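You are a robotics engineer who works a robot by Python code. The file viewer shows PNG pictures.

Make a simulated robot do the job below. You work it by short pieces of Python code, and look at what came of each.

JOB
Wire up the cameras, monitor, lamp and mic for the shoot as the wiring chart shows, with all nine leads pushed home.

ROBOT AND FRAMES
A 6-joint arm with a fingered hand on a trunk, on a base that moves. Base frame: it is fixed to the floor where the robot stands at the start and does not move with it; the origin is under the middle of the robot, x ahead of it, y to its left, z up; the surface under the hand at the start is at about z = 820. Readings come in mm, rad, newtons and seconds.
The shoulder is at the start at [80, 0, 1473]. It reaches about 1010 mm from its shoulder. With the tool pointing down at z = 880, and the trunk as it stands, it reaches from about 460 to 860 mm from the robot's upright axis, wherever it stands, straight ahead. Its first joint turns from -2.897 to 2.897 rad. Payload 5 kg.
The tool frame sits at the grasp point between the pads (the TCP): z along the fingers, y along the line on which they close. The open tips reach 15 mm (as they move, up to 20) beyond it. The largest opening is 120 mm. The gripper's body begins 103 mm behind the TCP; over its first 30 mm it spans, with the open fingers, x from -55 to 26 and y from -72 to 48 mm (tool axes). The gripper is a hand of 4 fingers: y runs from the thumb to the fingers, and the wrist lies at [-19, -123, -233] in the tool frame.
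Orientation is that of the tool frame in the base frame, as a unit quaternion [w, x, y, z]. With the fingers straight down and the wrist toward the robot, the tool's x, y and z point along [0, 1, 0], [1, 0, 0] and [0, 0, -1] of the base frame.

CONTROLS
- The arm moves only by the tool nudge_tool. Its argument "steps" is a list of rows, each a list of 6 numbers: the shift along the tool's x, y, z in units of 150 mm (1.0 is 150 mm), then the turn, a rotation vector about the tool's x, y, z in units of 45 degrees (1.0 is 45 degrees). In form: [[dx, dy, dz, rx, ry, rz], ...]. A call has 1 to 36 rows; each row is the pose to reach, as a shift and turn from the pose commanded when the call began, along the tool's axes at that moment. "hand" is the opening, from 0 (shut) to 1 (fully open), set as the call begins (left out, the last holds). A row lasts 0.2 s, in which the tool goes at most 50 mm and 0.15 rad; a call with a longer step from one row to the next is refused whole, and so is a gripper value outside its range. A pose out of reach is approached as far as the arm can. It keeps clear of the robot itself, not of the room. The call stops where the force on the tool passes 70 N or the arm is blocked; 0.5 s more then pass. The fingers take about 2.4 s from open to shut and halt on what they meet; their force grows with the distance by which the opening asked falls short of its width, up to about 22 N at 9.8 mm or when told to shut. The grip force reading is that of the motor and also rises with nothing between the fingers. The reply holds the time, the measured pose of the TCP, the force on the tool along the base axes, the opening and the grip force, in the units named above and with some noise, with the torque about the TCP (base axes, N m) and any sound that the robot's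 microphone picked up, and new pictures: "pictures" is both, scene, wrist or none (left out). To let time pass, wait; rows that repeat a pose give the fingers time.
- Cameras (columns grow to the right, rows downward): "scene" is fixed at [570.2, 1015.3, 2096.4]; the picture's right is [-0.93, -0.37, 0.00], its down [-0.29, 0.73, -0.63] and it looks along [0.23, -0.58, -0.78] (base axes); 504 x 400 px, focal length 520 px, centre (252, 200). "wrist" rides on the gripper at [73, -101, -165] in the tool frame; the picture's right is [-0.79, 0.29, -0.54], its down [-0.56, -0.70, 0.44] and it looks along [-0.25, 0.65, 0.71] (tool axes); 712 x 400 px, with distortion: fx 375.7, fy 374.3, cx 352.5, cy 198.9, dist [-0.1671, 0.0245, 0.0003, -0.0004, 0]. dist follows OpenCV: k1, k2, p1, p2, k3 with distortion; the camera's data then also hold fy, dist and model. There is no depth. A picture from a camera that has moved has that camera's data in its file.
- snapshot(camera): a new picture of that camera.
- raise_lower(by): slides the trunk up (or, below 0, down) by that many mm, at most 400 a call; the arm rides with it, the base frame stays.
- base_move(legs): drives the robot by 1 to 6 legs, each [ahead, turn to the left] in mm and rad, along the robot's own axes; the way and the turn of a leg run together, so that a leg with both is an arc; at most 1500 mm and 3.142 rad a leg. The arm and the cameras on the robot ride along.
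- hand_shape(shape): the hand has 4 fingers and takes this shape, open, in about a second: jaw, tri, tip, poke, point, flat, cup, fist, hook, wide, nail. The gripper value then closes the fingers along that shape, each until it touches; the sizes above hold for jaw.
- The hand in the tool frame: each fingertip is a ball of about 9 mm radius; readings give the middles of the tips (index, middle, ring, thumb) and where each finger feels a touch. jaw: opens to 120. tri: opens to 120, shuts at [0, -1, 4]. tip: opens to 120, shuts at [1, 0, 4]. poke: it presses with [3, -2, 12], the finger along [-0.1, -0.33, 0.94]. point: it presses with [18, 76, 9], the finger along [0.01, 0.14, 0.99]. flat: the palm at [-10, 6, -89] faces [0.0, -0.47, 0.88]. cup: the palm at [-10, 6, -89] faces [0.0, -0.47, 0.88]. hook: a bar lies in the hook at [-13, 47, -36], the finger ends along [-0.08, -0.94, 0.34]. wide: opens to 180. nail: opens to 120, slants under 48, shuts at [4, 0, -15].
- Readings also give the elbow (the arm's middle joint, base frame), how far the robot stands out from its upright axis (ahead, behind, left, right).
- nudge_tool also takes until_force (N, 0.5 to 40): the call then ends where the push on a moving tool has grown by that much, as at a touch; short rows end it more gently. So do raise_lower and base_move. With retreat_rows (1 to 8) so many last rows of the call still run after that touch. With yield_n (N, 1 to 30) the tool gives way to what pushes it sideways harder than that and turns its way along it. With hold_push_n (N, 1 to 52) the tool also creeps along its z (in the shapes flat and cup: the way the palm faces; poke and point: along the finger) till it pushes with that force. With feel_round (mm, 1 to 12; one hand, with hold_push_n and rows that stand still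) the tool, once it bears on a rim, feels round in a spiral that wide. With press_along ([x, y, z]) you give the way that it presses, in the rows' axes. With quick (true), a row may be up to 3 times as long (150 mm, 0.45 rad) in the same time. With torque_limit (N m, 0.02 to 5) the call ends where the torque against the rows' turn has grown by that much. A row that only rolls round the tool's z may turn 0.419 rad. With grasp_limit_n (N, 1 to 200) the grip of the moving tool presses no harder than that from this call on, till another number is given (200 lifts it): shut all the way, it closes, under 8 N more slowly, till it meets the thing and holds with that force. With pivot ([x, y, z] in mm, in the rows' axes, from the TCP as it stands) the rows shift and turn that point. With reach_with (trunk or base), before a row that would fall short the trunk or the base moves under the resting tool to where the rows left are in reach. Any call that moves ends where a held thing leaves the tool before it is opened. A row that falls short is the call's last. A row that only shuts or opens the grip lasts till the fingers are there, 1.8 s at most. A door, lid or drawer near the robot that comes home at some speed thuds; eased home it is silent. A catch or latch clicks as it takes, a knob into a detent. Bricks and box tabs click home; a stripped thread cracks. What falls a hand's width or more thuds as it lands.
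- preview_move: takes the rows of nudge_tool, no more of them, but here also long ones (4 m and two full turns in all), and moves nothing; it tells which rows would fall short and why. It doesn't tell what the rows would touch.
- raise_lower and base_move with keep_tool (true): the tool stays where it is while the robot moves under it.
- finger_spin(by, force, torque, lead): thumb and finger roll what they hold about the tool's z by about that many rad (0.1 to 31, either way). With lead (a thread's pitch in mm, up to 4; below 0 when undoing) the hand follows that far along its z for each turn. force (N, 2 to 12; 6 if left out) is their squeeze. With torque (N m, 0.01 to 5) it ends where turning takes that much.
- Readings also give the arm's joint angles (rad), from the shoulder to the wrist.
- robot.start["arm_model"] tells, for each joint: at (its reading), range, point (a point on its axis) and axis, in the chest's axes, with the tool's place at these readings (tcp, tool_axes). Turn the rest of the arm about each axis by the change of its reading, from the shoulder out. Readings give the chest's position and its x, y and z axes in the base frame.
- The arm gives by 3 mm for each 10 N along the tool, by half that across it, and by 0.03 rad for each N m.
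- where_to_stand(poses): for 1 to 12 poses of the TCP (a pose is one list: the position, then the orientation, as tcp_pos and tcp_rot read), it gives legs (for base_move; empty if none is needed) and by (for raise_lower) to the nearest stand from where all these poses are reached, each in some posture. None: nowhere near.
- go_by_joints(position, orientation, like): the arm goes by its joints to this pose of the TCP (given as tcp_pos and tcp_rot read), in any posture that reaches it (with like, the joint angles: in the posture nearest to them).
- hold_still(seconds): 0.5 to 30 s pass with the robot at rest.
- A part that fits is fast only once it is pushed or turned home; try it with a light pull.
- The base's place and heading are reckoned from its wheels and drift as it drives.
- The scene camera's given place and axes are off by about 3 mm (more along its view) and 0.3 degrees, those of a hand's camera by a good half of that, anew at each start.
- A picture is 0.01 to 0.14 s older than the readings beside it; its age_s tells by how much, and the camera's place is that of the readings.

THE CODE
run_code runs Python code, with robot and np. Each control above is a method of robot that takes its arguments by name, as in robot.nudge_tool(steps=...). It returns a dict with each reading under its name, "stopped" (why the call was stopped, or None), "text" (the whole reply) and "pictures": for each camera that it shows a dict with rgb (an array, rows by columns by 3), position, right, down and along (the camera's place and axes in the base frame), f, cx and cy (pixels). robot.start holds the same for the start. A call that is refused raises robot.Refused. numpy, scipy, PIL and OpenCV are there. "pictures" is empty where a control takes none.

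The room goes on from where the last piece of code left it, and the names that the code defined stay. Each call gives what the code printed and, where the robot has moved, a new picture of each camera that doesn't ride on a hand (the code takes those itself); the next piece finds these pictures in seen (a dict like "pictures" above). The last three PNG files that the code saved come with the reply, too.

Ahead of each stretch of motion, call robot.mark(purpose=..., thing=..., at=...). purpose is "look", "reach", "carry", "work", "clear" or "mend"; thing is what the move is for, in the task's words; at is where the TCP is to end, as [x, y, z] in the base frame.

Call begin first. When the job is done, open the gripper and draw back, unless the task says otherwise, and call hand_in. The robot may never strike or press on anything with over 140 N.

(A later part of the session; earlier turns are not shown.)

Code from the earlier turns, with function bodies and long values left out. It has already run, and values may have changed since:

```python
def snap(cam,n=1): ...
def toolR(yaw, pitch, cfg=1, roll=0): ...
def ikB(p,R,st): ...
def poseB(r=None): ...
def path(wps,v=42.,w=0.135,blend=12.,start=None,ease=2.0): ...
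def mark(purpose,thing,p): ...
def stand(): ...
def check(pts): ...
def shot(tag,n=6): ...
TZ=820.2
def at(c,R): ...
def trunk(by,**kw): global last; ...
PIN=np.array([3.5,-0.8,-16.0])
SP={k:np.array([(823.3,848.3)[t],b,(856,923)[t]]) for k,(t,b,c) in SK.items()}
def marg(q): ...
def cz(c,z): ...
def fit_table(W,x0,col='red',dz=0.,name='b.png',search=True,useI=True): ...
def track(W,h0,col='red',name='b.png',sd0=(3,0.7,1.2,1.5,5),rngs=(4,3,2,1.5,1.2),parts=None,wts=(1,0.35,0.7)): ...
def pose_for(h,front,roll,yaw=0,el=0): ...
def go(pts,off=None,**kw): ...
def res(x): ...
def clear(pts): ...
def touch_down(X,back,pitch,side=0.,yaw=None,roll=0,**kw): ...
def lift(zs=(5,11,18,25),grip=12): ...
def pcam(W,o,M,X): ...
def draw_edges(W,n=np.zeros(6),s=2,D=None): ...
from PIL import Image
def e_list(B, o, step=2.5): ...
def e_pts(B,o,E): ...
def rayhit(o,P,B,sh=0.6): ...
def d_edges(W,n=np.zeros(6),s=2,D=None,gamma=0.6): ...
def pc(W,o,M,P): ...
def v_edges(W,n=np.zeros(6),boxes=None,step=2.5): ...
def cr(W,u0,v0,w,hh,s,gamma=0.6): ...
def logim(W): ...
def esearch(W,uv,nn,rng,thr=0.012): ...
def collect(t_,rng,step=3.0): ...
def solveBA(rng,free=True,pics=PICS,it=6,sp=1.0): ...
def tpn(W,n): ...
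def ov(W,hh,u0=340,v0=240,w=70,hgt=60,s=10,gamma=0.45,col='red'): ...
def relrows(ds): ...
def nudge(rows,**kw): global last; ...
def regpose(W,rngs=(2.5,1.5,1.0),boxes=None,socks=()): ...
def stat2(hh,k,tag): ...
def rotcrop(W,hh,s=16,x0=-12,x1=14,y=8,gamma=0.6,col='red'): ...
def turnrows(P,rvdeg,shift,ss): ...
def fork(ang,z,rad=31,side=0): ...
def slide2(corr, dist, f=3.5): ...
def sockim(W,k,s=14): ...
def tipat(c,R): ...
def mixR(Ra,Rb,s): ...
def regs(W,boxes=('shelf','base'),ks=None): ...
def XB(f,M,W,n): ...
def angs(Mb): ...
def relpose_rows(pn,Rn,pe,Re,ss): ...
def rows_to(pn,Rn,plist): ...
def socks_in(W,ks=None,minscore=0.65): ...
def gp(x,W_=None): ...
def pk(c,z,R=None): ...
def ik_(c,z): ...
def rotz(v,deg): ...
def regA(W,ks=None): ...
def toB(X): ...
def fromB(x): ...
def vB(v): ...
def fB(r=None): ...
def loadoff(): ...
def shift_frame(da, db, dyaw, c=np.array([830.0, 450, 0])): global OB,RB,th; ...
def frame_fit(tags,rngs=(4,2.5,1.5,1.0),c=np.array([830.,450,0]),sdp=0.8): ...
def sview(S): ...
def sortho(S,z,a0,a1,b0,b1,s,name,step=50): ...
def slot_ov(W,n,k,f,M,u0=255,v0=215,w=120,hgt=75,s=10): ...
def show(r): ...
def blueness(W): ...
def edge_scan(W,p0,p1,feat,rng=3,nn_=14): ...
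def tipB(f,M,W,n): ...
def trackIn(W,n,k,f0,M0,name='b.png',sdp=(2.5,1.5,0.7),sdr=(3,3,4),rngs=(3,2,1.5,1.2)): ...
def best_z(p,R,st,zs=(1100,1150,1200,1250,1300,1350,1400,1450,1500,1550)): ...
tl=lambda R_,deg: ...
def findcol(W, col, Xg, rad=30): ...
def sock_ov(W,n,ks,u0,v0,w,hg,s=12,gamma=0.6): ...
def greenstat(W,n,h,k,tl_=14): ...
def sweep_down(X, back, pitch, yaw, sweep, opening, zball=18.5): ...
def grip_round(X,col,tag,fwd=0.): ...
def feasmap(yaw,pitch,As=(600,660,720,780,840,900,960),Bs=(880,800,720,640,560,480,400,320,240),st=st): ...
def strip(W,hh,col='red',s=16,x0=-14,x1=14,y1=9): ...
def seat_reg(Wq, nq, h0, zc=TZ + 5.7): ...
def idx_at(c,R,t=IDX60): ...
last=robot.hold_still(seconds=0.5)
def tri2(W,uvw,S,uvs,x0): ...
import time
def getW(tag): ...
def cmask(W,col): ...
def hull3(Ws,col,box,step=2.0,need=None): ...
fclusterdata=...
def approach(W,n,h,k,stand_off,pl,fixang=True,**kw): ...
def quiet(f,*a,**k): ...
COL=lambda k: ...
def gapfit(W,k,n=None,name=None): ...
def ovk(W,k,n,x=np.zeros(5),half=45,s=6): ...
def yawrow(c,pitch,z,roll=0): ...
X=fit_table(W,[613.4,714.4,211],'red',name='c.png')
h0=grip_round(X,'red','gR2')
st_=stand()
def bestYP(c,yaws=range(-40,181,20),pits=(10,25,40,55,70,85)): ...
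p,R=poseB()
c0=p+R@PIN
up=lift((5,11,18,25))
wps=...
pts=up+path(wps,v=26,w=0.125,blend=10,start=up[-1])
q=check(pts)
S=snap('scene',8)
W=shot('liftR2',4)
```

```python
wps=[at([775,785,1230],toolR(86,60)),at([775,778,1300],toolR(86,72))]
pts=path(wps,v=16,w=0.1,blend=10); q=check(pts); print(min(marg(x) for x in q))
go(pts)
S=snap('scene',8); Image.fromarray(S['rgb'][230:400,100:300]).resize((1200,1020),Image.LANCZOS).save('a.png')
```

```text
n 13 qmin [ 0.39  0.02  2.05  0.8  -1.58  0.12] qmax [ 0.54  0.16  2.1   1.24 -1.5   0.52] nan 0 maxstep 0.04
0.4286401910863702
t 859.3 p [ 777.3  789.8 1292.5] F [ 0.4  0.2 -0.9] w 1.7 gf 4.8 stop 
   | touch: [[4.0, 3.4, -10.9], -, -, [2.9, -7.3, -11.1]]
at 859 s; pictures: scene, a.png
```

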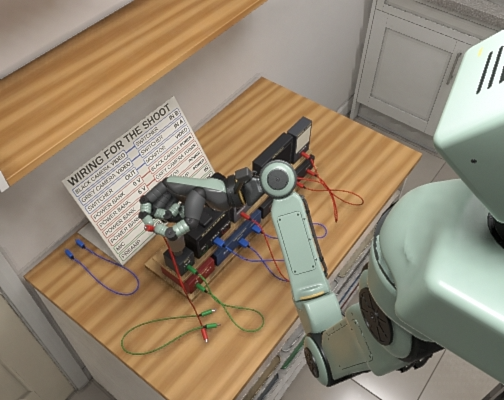

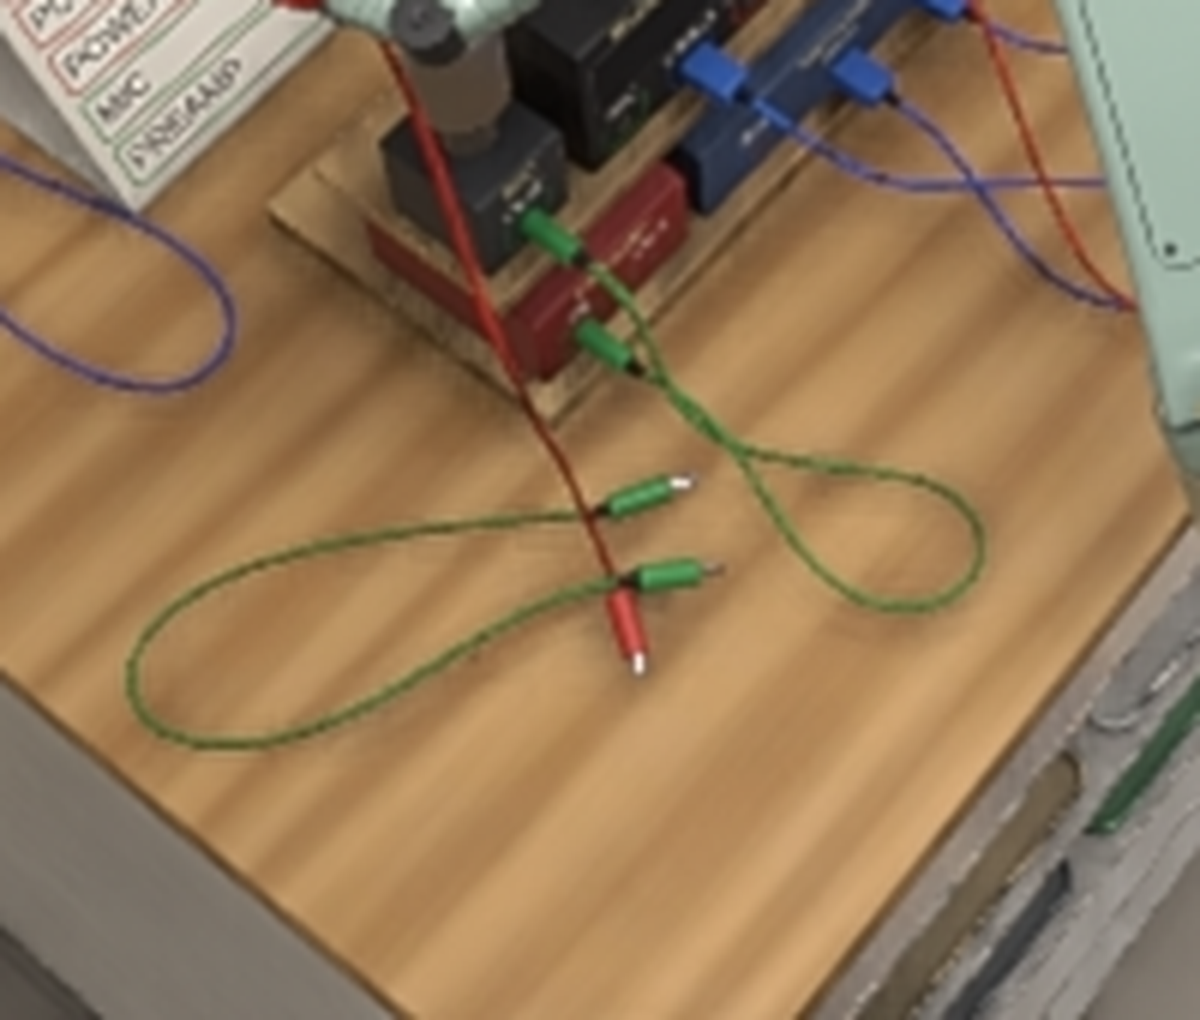

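```python
S=snap('scene',12); sortho(S,TZ+5.5,640,860,640,940,4,'a.png',step=20)
W=shot('liftR2b',4); Image.fromarray(W['rgb']).save('b.png')
for c in ([720,775,1350],[700,790,1390],[670,830,1390],[670,860,1350],[690,760,1320],[720,660,1230]): bestYP(c,range(60,141,10),(40,55,70,85,100))
```

```text
[720, 775, 1350]
       60   70   80   90  100  110  120  130  140
  40    .    .    .    .    .    .    .    .    .
  55    .    .  0.1  0.1  0.0    .    .    .    .
  70    .  0.1  0.2  0.3  0.2  0.1    .    .    .
  85  0.1  0.2  0.3  0.4  0.3  0.2  0.1    .    .
 100    .  0.3  0.4  0.5  0.4  0.3  0.2  0.0    .
[700, 790, 1390]
       60   70   80   90  100  110  120  130  140
  40    .    .    .    .    .    .    .    .    .
  55    .    .    .  0.0  0.0    .    .    .    .
  70    .    .  0.1  0.2  0.2  0.1    .    .    .
  85    .  0.0  0.1  0.3  0.3  0.2  0.1    .    .
 100    .  0.1  0.2  0.3  0.4  0.3  0.2  0.1    .
[670, 830, 1390]
       60   70   80   90  100  110  120  130  140
  40    .    .    .    .    .    .    .    .    .
  55    .    .    .    .  0.0    .    .    .    .
  70    .    .    .  0.0  0.2  0.1  0.0    .    .
  85    .    .  0.0  0.1  0.2  0.2  0.1  0.0    .
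 100    .    .  0.1  0.2  0.3  0.4  0.3  0.1  0.0
[670, 860, 1350]
       60   70   80   90  100  110  120  130  140
  40    .    .    .    .    .    .    .    .    .
  55    .    .    .    .  0.1  0.0    .    .    .
  70    .    .    .  0.1  0.2  0.2  0.1    .    .
  85    .    .  0.1  0.2  0.3  0.3  0.2  0.1    .
 100    .    .    .  0.3  0.4  0.4  0.3  0.2  0.0
[690, 760, 1320]
       60   70   80   90  100  110  120  130  140
  40    .    .    .    .    .    .    .    .    .
  55    .    .  0.1  0.1  0.0    .    .    .    .
  70    .  0.1  0.2  0.2  0.1  0.0    .    .    .
  85    .  0.2  0.3  0.3  0.2  0.1  0.0    .    .
 100    .  0.3  0.4  0.5  0.3  0.2  0.1    .    .
[720, 660, 1230]
       60   70   80   90  100  110  120  130  140
  40  0.2  0.2  0.2  0.1    .    .    .    .    .
  55  0.2  0.3  0.2  0.1  0.0    .    .    .    .
  70  0.4  0.4  0.3  0.2  0.1    .    .    .    .
  85  0.5  0.5  0.4  0.2  0.1    .    .    .    .
 100  0.6  0.6  0.4  0.3  0.1  0.0    .    .    .
at 859 s; pictures: a.png, b.png
```

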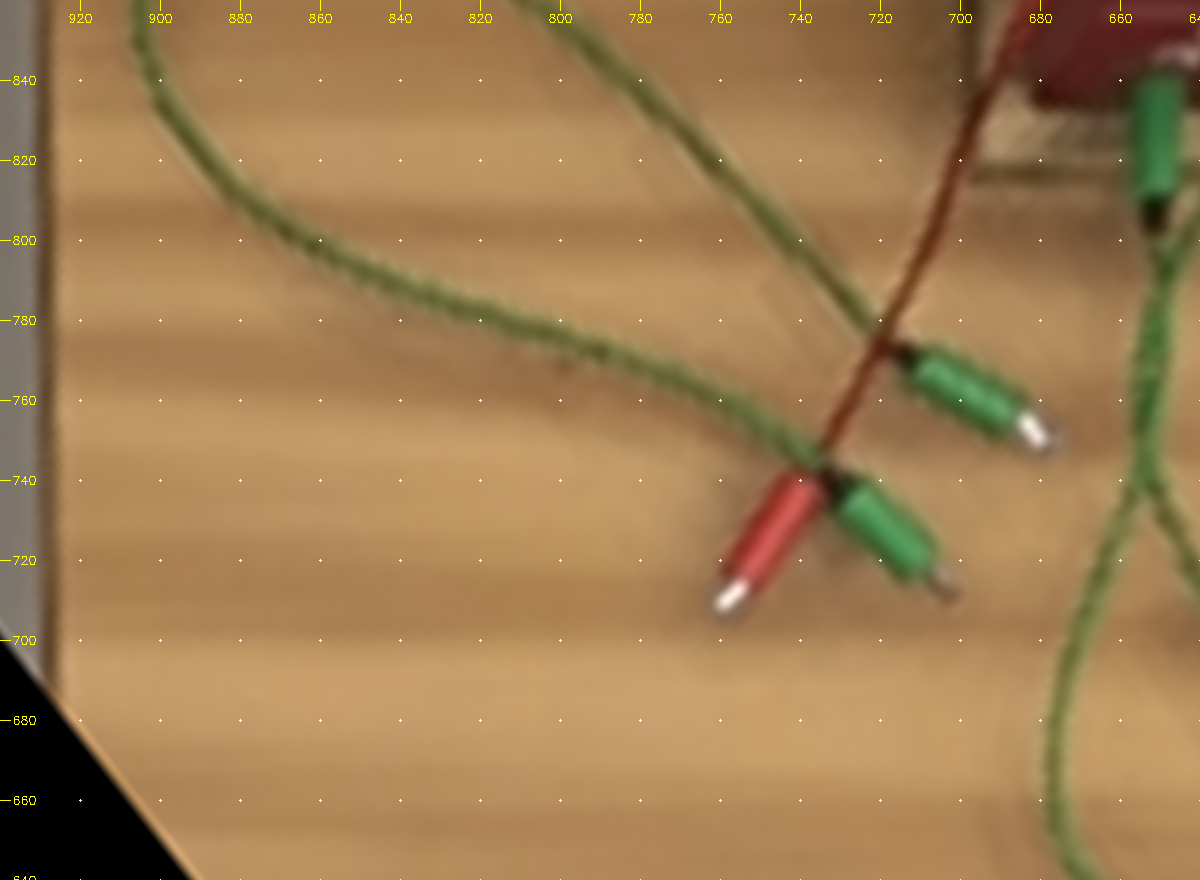

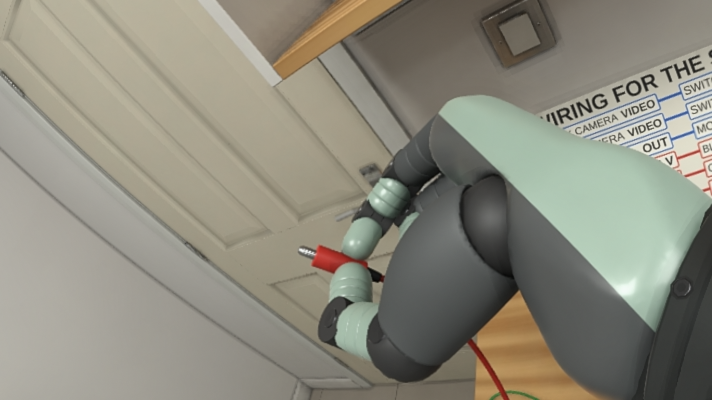

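```python
wps=[at([745,775,1335],toolR(90,80)),at([715,785,1378],toolR(96,86))]
pts=path(wps,v=10,w=0.1,blend=12); q=check(pts); print(min(marg(x) for x in q))
go(pts)
time.sleep(1.0)
S=snap('scene',8); Image.fromarray(S['rgb'][230:400,100:300]).resize((1200,1020),Image.LANCZOS).save('a.png')
```

```text
n 12 qmin [ 0.55  0.15  2.1   1.26 -1.65  0.52] qmax [ 0.61  0.17  2.17  1.57 -1.58  0.73] nan 0 maxstep 0.03
0.3582331720883507
t 862.1 p [ 714.6  800.8 1372.9] F [ 0.3 -0.2  0.2] w 2.1 gf 5.4 stop 
   | touch: [[2.1, 1.4, -9.5], -, -, [2.8, -8.2, -11.9]]
at 864 s; pictures: scene, a.png
```

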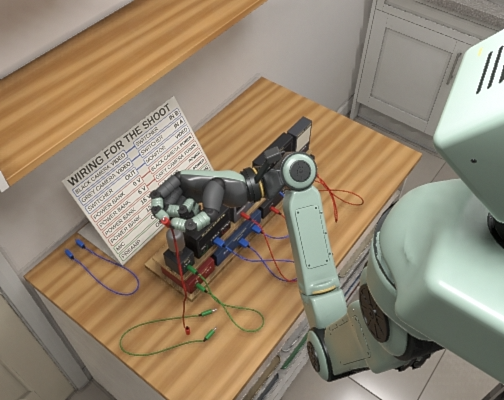

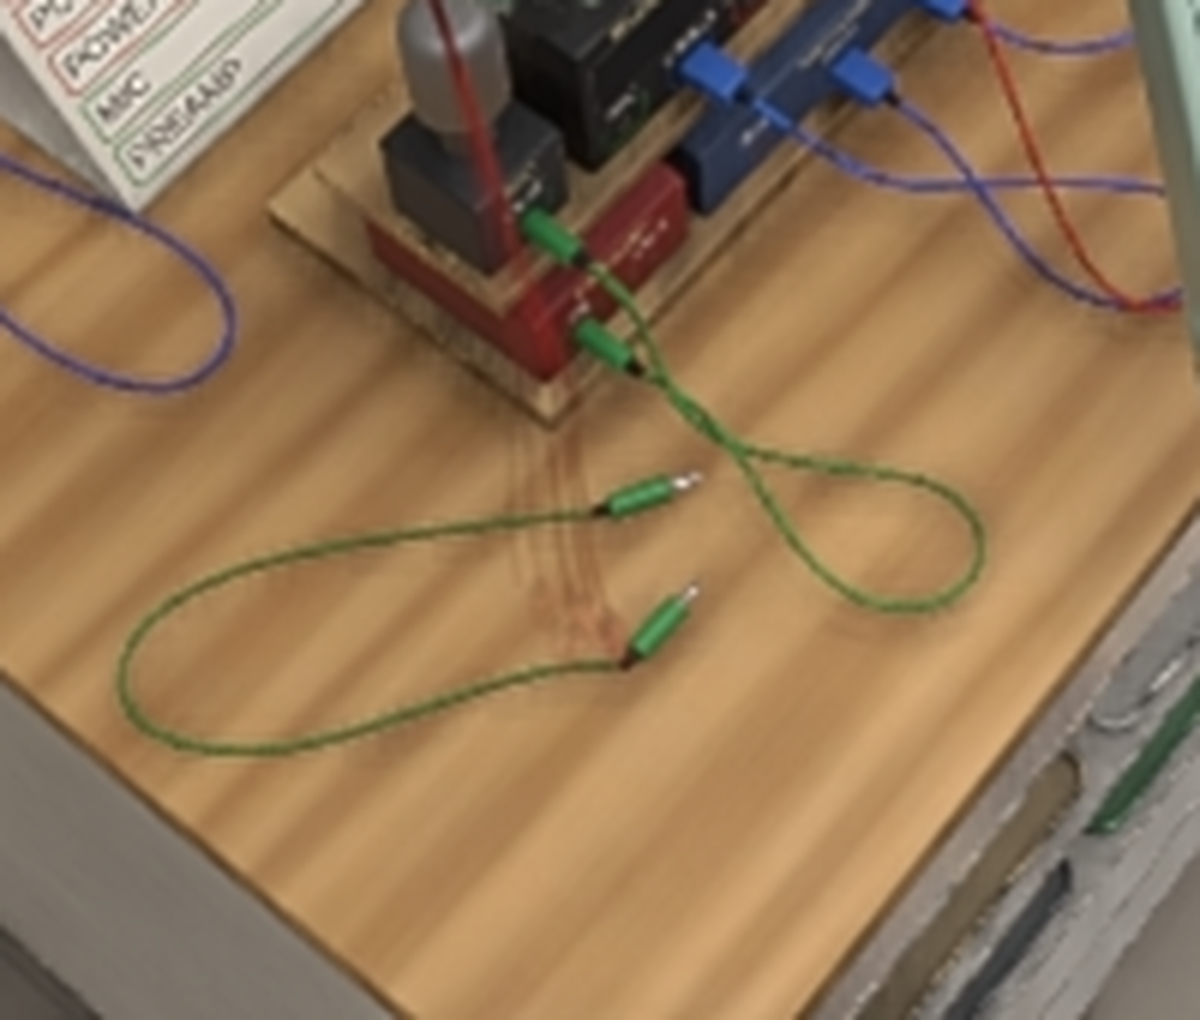

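```python
S=snap('scene',10); sortho(S,TZ+4,560,980,100,940,1.5,'a.png')
sortho(S,TZ+5.5,640,860,640,940,4,'b.png',step=20)
```

```text
at 868 s; pictures: a.png, b.png
```

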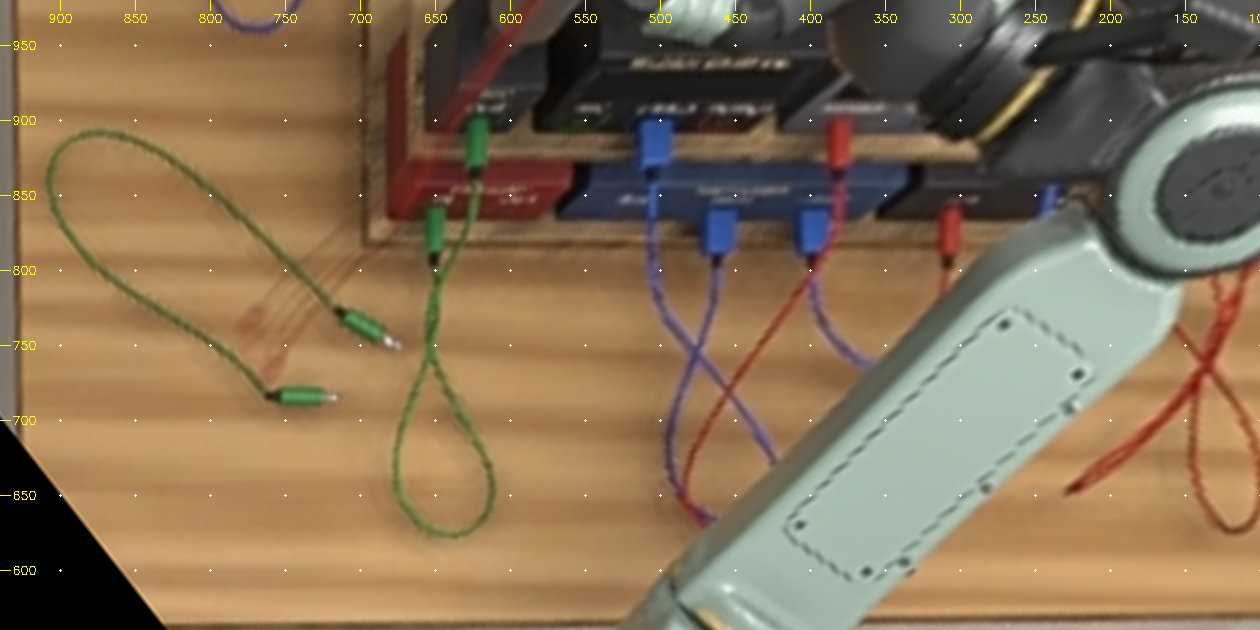

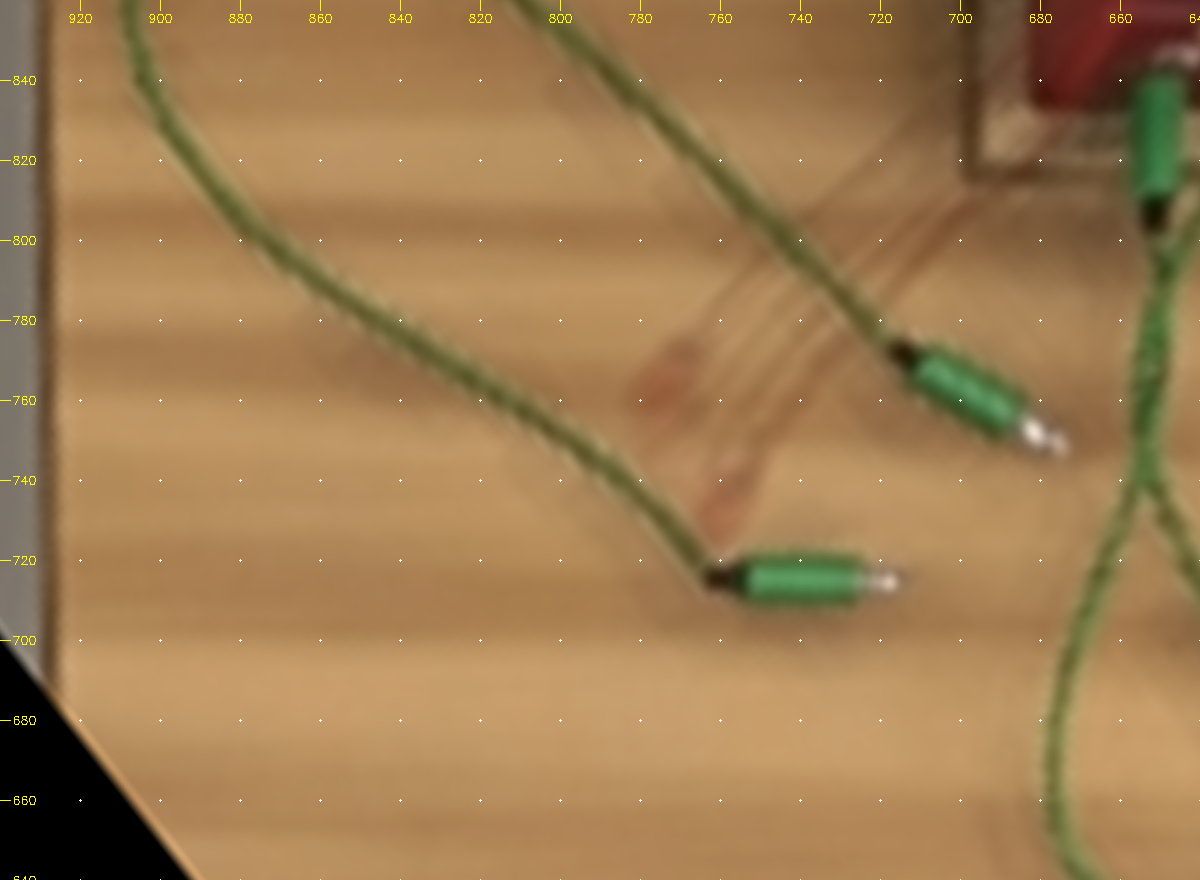

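```python
def slices(P,As):
    for a_ in As:
        Q=P[np.abs(P[:,0]-a_)<1.1]
        if len(Q):
            lab=fclusterdata(Q,6,criterion='distance') if len(Q)>1 else np.array([1])
            print(a_,[Q[lab==l].mean(0)[1:].round().tolist() for l in set(lab)])
slices(hull3([getW('bight'),getW('ring3'),getW('hov')],'red',[(620,820),(110,280),(820,940)]),range(800,620,-20))
st_=stand()
def plan_yp(Cs,first,last_,yaws=range(-20,121,5),pits=range(15,101,5),wm=3.0):
    # choose (yaw,pitch) at each waypoint: big joint margin, small joint steps
    layers=[]
    for i,c in enumerate(Cs):
        opts=[first] if i==0 else [last_] if i==len(Cs)-1 else [(y,p_) for y in yaws for p_ in pits]
        L=[]
        for y,p_ in opts:
            s=[q for q in ikB(*at(c,toolR(y,p_)),st_) if q[4]<0 and q[1]>-0.25]
            if s and marg(s[0])>0.08: L.append((y,p_,s[0],marg(s[0])))
        layers.append(L); assert L,(i,c)
    cost=np.zeros(1); back=[]
    for i in range(1,len(Cs)):
        A=np.array([l[2] for l in layers[i-1]]); B=np.array([l[2] for l in layers[i]]); d=max(np.linalg.norm(np.array(Cs[i])-Cs[i-1]),30)/100
        Cm=cost[:,None]+((A[:,None]-B[None])**2).sum(2)/d+np.array([wm*max(0,0.3-l[3])**2*10 for l in layers[i]])[None]
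        back.append(Cm.argmin(0)); cost=Cm.min(0)
    j=int(cost.argmin()); out=[]
    for i in range(len(Cs)-1,-1,-1):
        out.append(layers[i][j]); j=back[i-1][j] if i else 0
    out=out[::-1]
    for c,o in zip(Cs,out): print(c,o[0],o[1],o[2].round(2),round(o[3],2))
    return [at(c,toolR(o[0],o[1])) for c,o in zip(Cs,out)]
Cs=[[715,785,1378],[718,700,1402],[718,600,1398],[718,592,1340],[700,520,1300],[680,430,1250],[660,350,1190],[658,290,1110],[690,250,1020],[745,262,950]]
wp=plan_yp(Cs,(96,86),(-5,22))
print(yawrow([710,555,TZ+10],24,1445)); print(yawrow([710,555,TZ+10],24,1558))
```

```text
760 [[132.0, 855.0], [189.0, 862.0], [170.0, 898.0]]
740 [[238.0, 918.0], [180.0, 895.0], [135.0, 853.0], [187.0, 873.0]]
720 [[170.0, 876.0]]
700 [[114.0, 836.0], [170.0, 861.0]]
680 [[178.0, 833.0], [161.0, 851.0], [183.0, 872.0], [208.0, 882.0], [228.0, 892.0]]
660 [[147.0, 835.0], [170.0, 855.0], [208.0, 825.0], [238.0, 874.0]]
640 [[135.0, 830.0]]
[715, 785, 1378] 96 86 [ 0.61  0.17  2.17  1.57 -1.65  0.73] 0.36
[718, 700, 1402] 80 85 [ 0.81  0.2   2.24  1.51 -1.61  0.81] 0.33
[718, 600, 1398] 60 85 [ 0.99  0.17  2.26  1.38 -1.5   0.82] 0.3
[718, 592, 1340] 55 80 [ 1.    0.07  2.25  1.28 -1.46  0.68] 0.32
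[700, 520, 1300] 40 70 [ 1.09  0.04  2.28  1.05 -1.43  0.63] 0.29
[680, 430, 1250] 25 60 [ 1.15  0.05  2.22  0.79 -1.36  0.6 ] 0.35
[660, 350, 1190] 10 50 [ 1.14  0.06  2.11  0.47 -1.24  0.65] 0.46
[658, 290, 1110] 0 40 [ 1.08  0.11  1.89  0.18 -1.1   0.75] 0.68
[690, 250, 1020] -5 30 [ 0.97  0.23  1.54 -0.1  -0.96  0.9 ] 1.03
[745, 262, 950] -5 22 [ 0.83  0.35  1.21 -0.33 -0.88  1.09] 0.86
..........|.########|#########|########.
..........|.########|#########|###......
at 868 s; pictures: none, as the robot has not moved
```

```python
pts=path([wp[1],wp[2],at([718,590,1346],toolR(55,80))],v=13,w=0.1,blend=35); q=check(pts); print(min(marg(x) for x in q))
mark('carry','red lead to power bank 9 V',SP['9V']+[-20,0,-12])
go(pts)
time.sleep(1.5)
S=snap('scene',8); Image.fromarray(S['rgb'][230:400,170:340]).resize((1020,1020),Image.LANCZOS).save('a.png')
W=shot('hangR2',4); Image.fromarray(W['rgb']).save('b.png')
```

```text
n 23 qmin [ 0.61  0.08  2.17  1.28 -1.65  0.69] qmax [ 1.    0.19  2.26  1.56 -1.47  0.82] nan 0 maxstep 0.03
0.3048975885428167
t 872.7 p [ 727.4  603.6 1338.4] F [ 0.9  0.4 -0.4] w 2.1 gf 5.6 stop 
   | touch: [[2.9, 2.5, -10.3], -, -, [2.7, -7.8, -12.7]]
at 873 s; pictures: scene, a.png, b.png
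```

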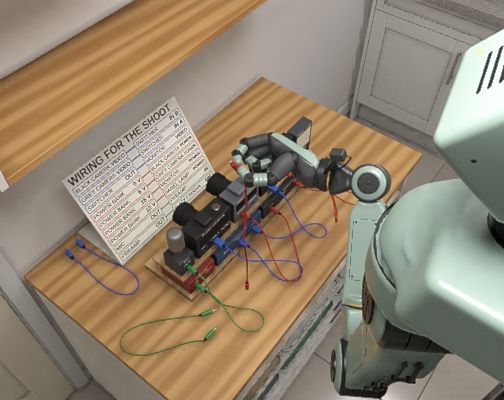

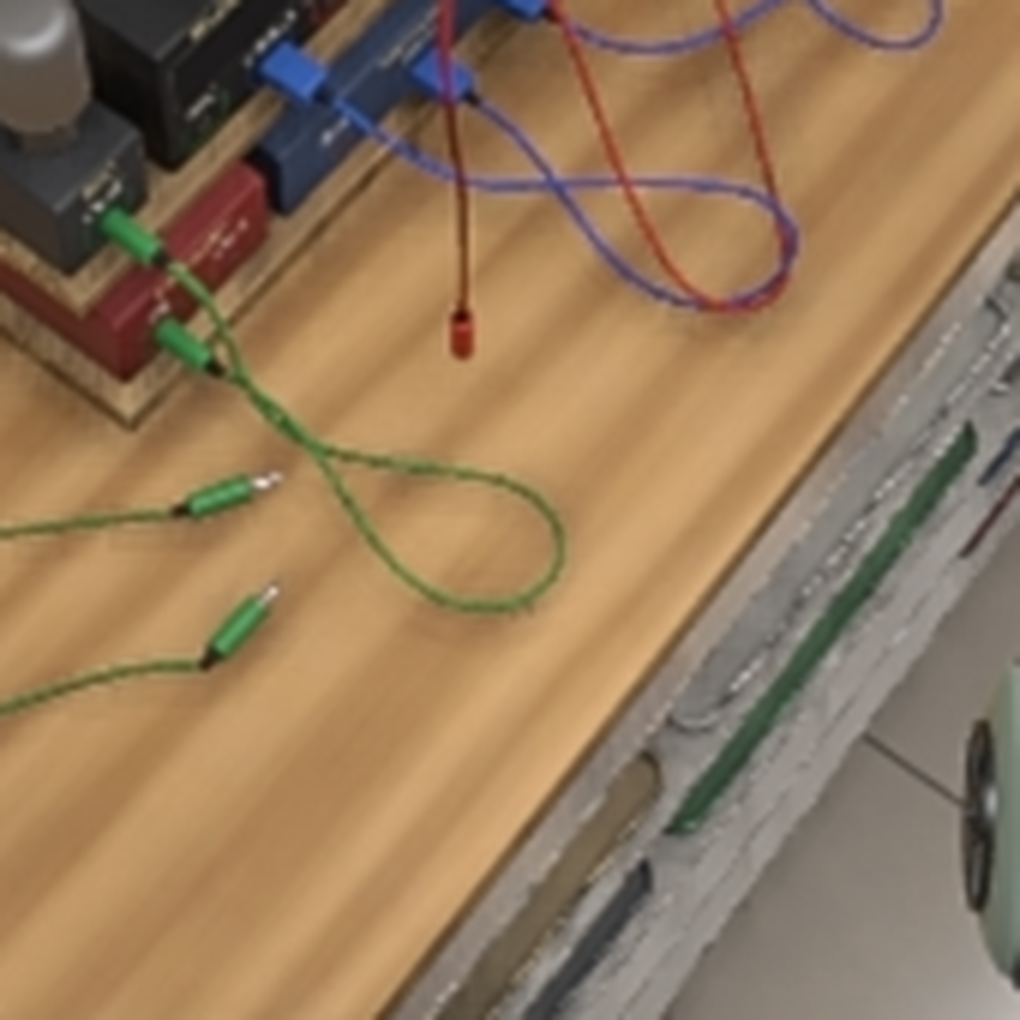

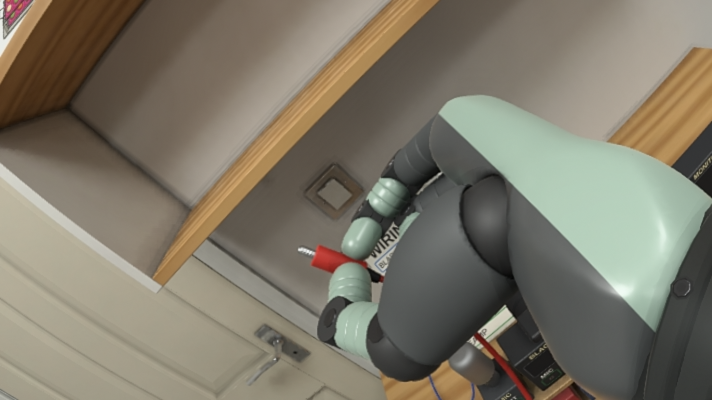

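```python
S=snap('scene',10); sortho(S,TZ+4,620,820,460,660,5,'a.png',step=20)
p,R=poseB(); print(p+R@PIN)
```

```text
[ 718.058  591.589 1344.511]
at 873 s; pictures: a.png
```

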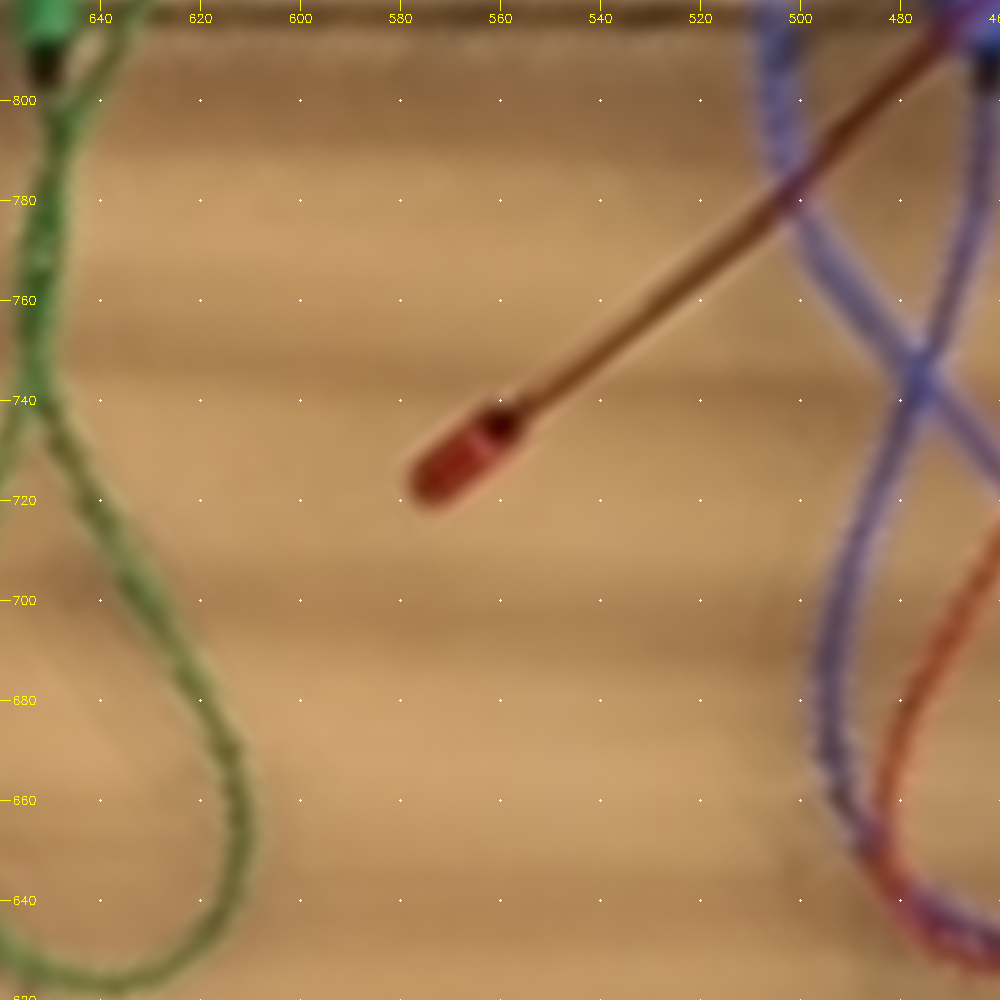

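```python
wps=[at([708,540,1331],toolR(46,74)),at([697,490,1302],toolR(36,68)),at([683,422,1245],toolR(24,59)),at([668,340,1190],toolR(10,50)),at([666,275,1110],toolR(0,40))]
pts=path(wps,v=17,w=0.1,blend=14); q=check(pts); print(min(marg(x) for x in q))
go(pts)
S=snap('scene',8); Image.fromarray(S['rgb'][180:350,190:360]).resize((1020,1020),Image.LANCZOS).save('a.png')
W=shot('layR2',4); Image.fromarray(W['rgb']).save('b.png')
```

```text
n 27 qmin [ 1.    0.06  1.84  0.18 -1.47  0.6 ] qmax [ 1.14  0.15  2.27  1.27 -1.09  0.74] nan 0 maxstep 0.05
0.29622364840260884
t 879.4 p [ 676.2  271.4 1095.6] F [ 0.3  0.5 -0.9] w 1.9 gf 4.9 stop 
   | touch: [[2.3, 2.9, -9.6], -, -, [2.3, -7.8, -11.1]]
at 880 s; pictures: scene, a.png, b.png
```

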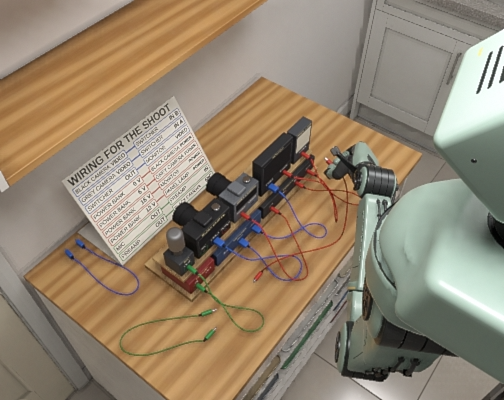

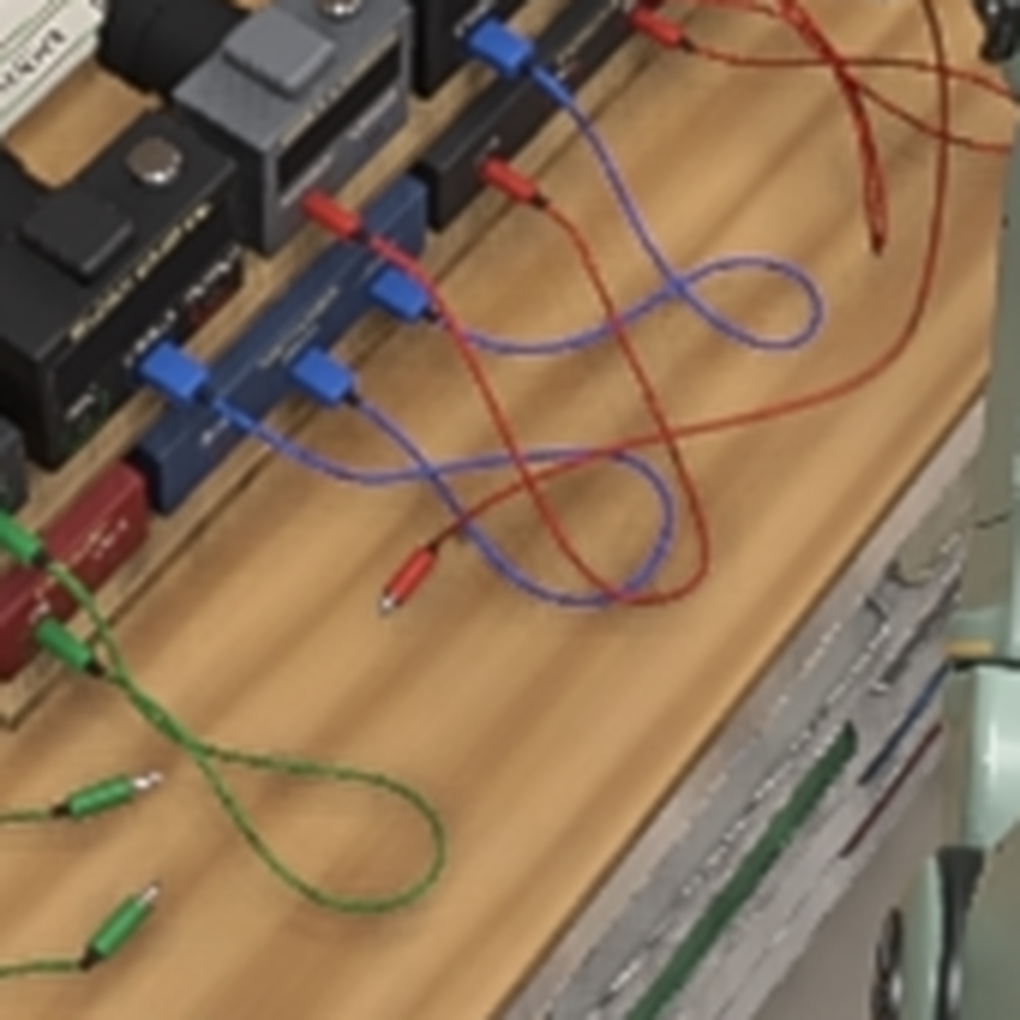

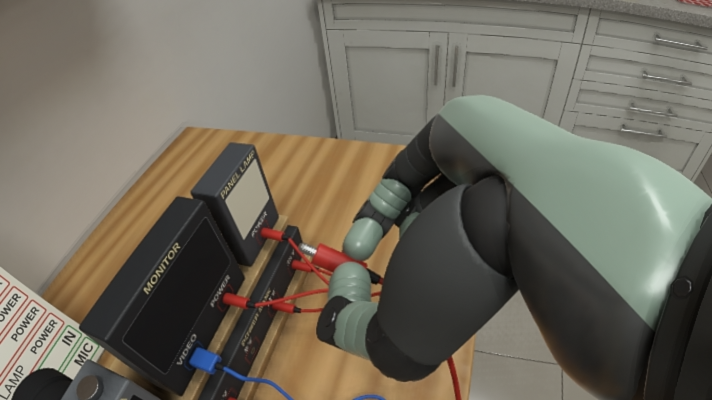

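```python
k='9V'
hq=track(W,h0,'red',name='c.png')
pf,Rf=pose_for(hq,SP[k]+[-26,0,2],0); cf=pf+Rf@PIN; print(cf, np.degrees(np.arccos(-Rf[2,2])))
pts=path([at([700,262,1085],toolR(-3,30)),at([740,262,1065],Rf)],v=17,w=0.1,blend=10); check(pts)
go(pts)
trunk(-112)
W=shot('pre9V',6); Image.fromarray(W['rgb']).save('a.png')
S=snap('scene',8); Image.fromarray(S['rgb'][150:320,220:390]).resize((1020,1020),Image.LANCZOS).save('b.png')
```

```text
held [23.6 -4.1 -4.6  1.1 18.2] res 0.1 | back 21.5 axis-pin [-1.3 -2.3  4.1] | bench [ 691.4  275.6 1114.3   -1.3   21.8]
[775.06  256.476 863.263] 18.224176989280167
n 6 qmin [ 0.86  0.17  1.53 -0.22 -1.22  0.77] qmax [ 1.05  0.37  1.81  0.12 -1.1   0.86] nan 0 maxstep 0.1
t 881.6 p [ 739.8  261.6 1049.2] F [ 0.3  0.3 -1. ] w 2.0 gf 5.4 stop 
   | touch: [[2.7, 2.8, -9.7], -, -, [3.0, -8.3, -10.9]]
t 883.6 p [739.3 261.6 937.5] F [-0.7 -0.2  0.3] w 2.0 gf 5.4 stop 
   | touch: [[3.0, 3.1, -9.6], -, -, [2.4, -8.3, -9.3]]
at 884 s; pictures: scene, c.png, a.png, b.png
```

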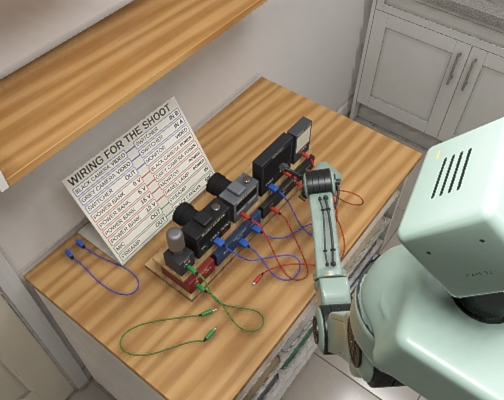

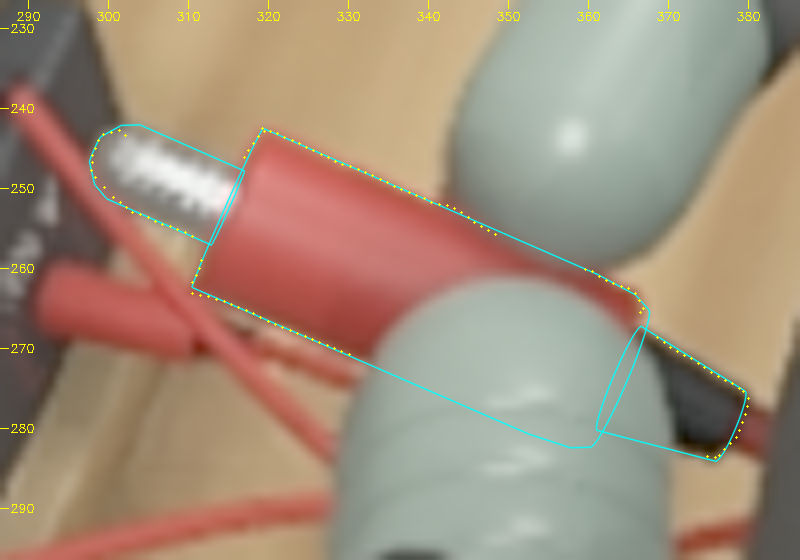

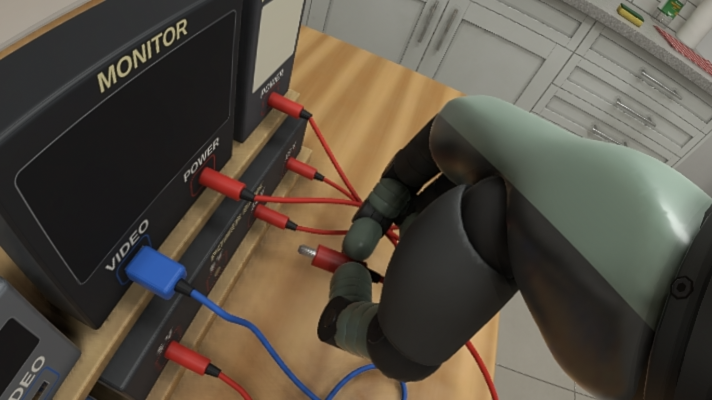

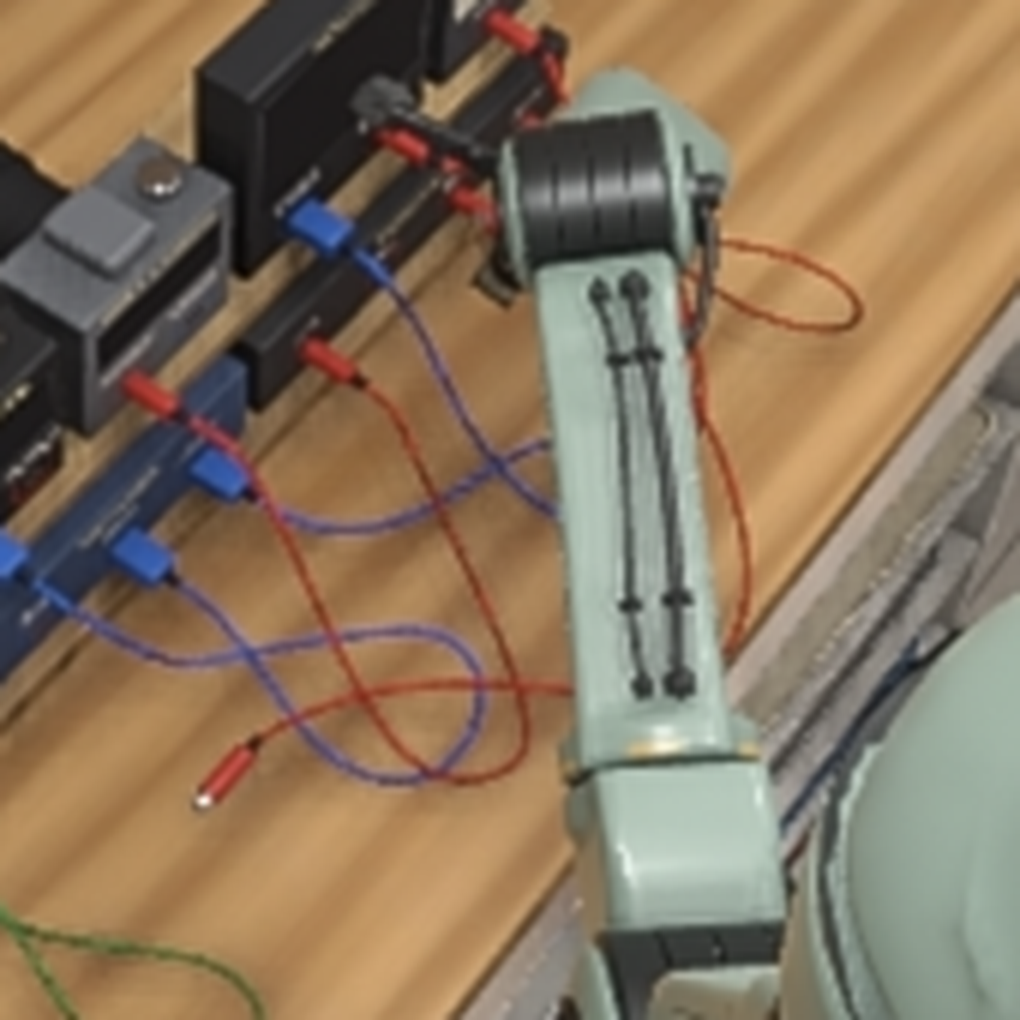

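```python
W=shot('pre9Vb',14); n=regA(W)
h=track(W,hq,'red',name='a.png',sd0=(3,0.7,1.2,4,5))
h_=h0.copy(); h2=track(W,h_,'red',name='b.png',sd0=(3,0.4,0.8,0.7,12))
print(last['fingertips'])
```

```text
reg [ 0.1  0.7  0.6 -1.4  3.3  1.8] sd [0.06 0.06 0.08] 0.16 349 [('9V', [-0.3, -0.1])]
held [23.3 -4.7 -4.  -0.4 19.6] res 0.08 | back 21.2 axis-pin [-1.5 -2.6  4. ] | bench [760.1 266.8 948.6   1.6  -1.4]
held [23.5 -5.7 -5.8 -5.4 12. ] res 0.08 | back 20.5 axis-pin [-1.3 -1.9  5.2] | bench [759.7 267.8 950.3   6.6   6.2]
[[6.2, 9.0, -13.2], [-11.3, -2.1, -69.9], [-33.0, -4.8, -76.9], [3.3, -14.4, -17.2]]
at 884 s; pictures: a.png, b.png
```

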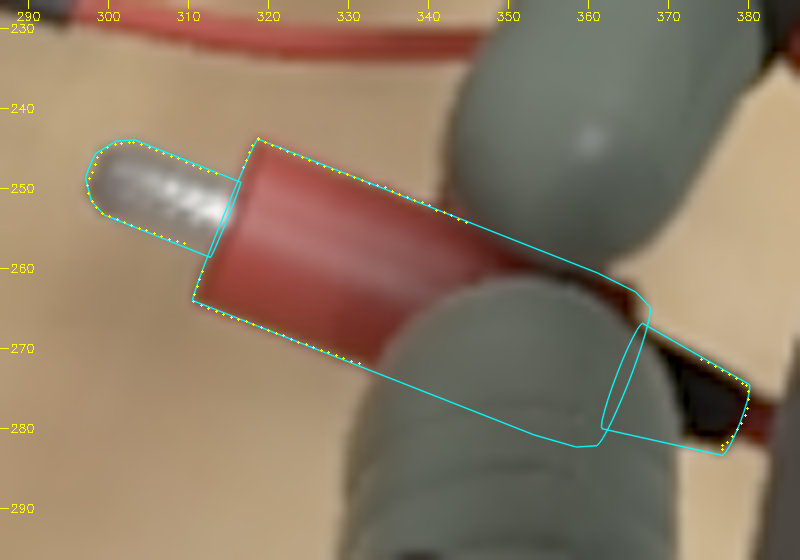

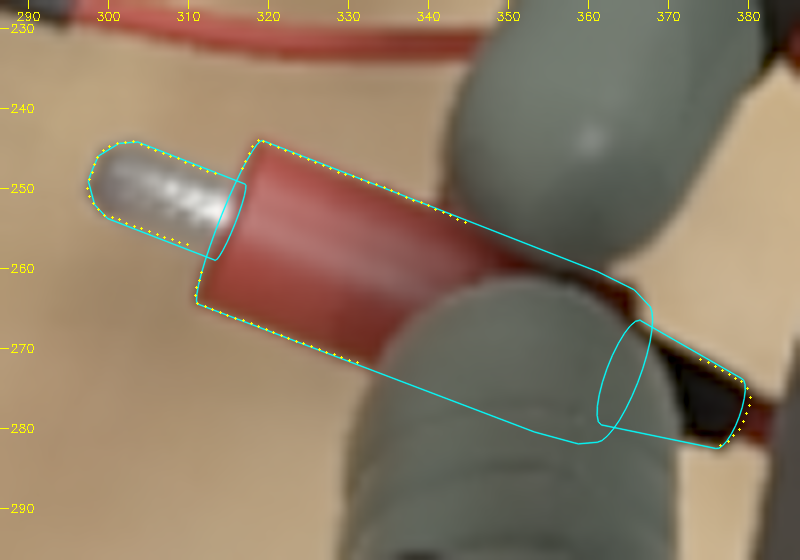

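```python
Rs=toolR(-4,15); cs=np.array([765,256,TZ+6])
p,R=poseB(); c0=p+R@PIN
pts=path([at([758,260,900],Rs),at(cz(cs,TZ+26),Rs)],v=16,w=0.1,blend=8); check(pts); clear(pts)
mark('mend','red lead (re-seat the plug in the pinch)',at(cs,Rs)[0])
go(pts)
pts=path([at(cz(cs,TZ+6),Rs)],v=4.5,w=0.07,blend=4)
go(pts,until_force=2.5)
W=shot('reseat1',10); Image.fromarray(W['rgb']).save('a.png')
h=track(W,h2,'red',name='b.png',sd0=(3,0.6,1.2,2,12))
p,R=poseB(); print([(p+R@np.array(last['fingertips'][i])-[0,0,TZ]).round(1) for i in (0,3)])
```

```text
n 8 qmin [ 0.79  0.37  1.09 -0.4  -1.2   0.85] qmax [ 0.85  0.45  1.5  -0.24 -0.97  1.08] nan 0 maxstep 0.07
clearance cam, wrist, body [ 33. 110.  71.] at rows [7 7 7]
t 885.6 p [766.8 255.4 828.1] F [0.8 0.1 0. ] w 2.4 gf 5.2 stop 
   | touch: [[1.7, 2.5, -9.0], -, -, [3.1, -7.8, -9.9]]
t 887.1 p [764.6 255.4 817.3] F [-0.1  0.1 -0.6] w 1.9 gf 7.5 stop stopped in row 5: the force on the
   | touch: [[2.6, 2.9, -9.2], -, -, [2.6, -8.3, -10.0]]
held [23.5 -5.8 -5.9 -5.1 12. ] res 0.19 | back 20.4 axis-pin [-1.1 -2.2  4.3] | bench [786.2 259.6 829.1   1.2   3. ]
[array([766.6, 246.1,  11.4]), array([764.7, 269.4,  13.1])]
at 887 s; pictures: scene, a.png, b.png
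```

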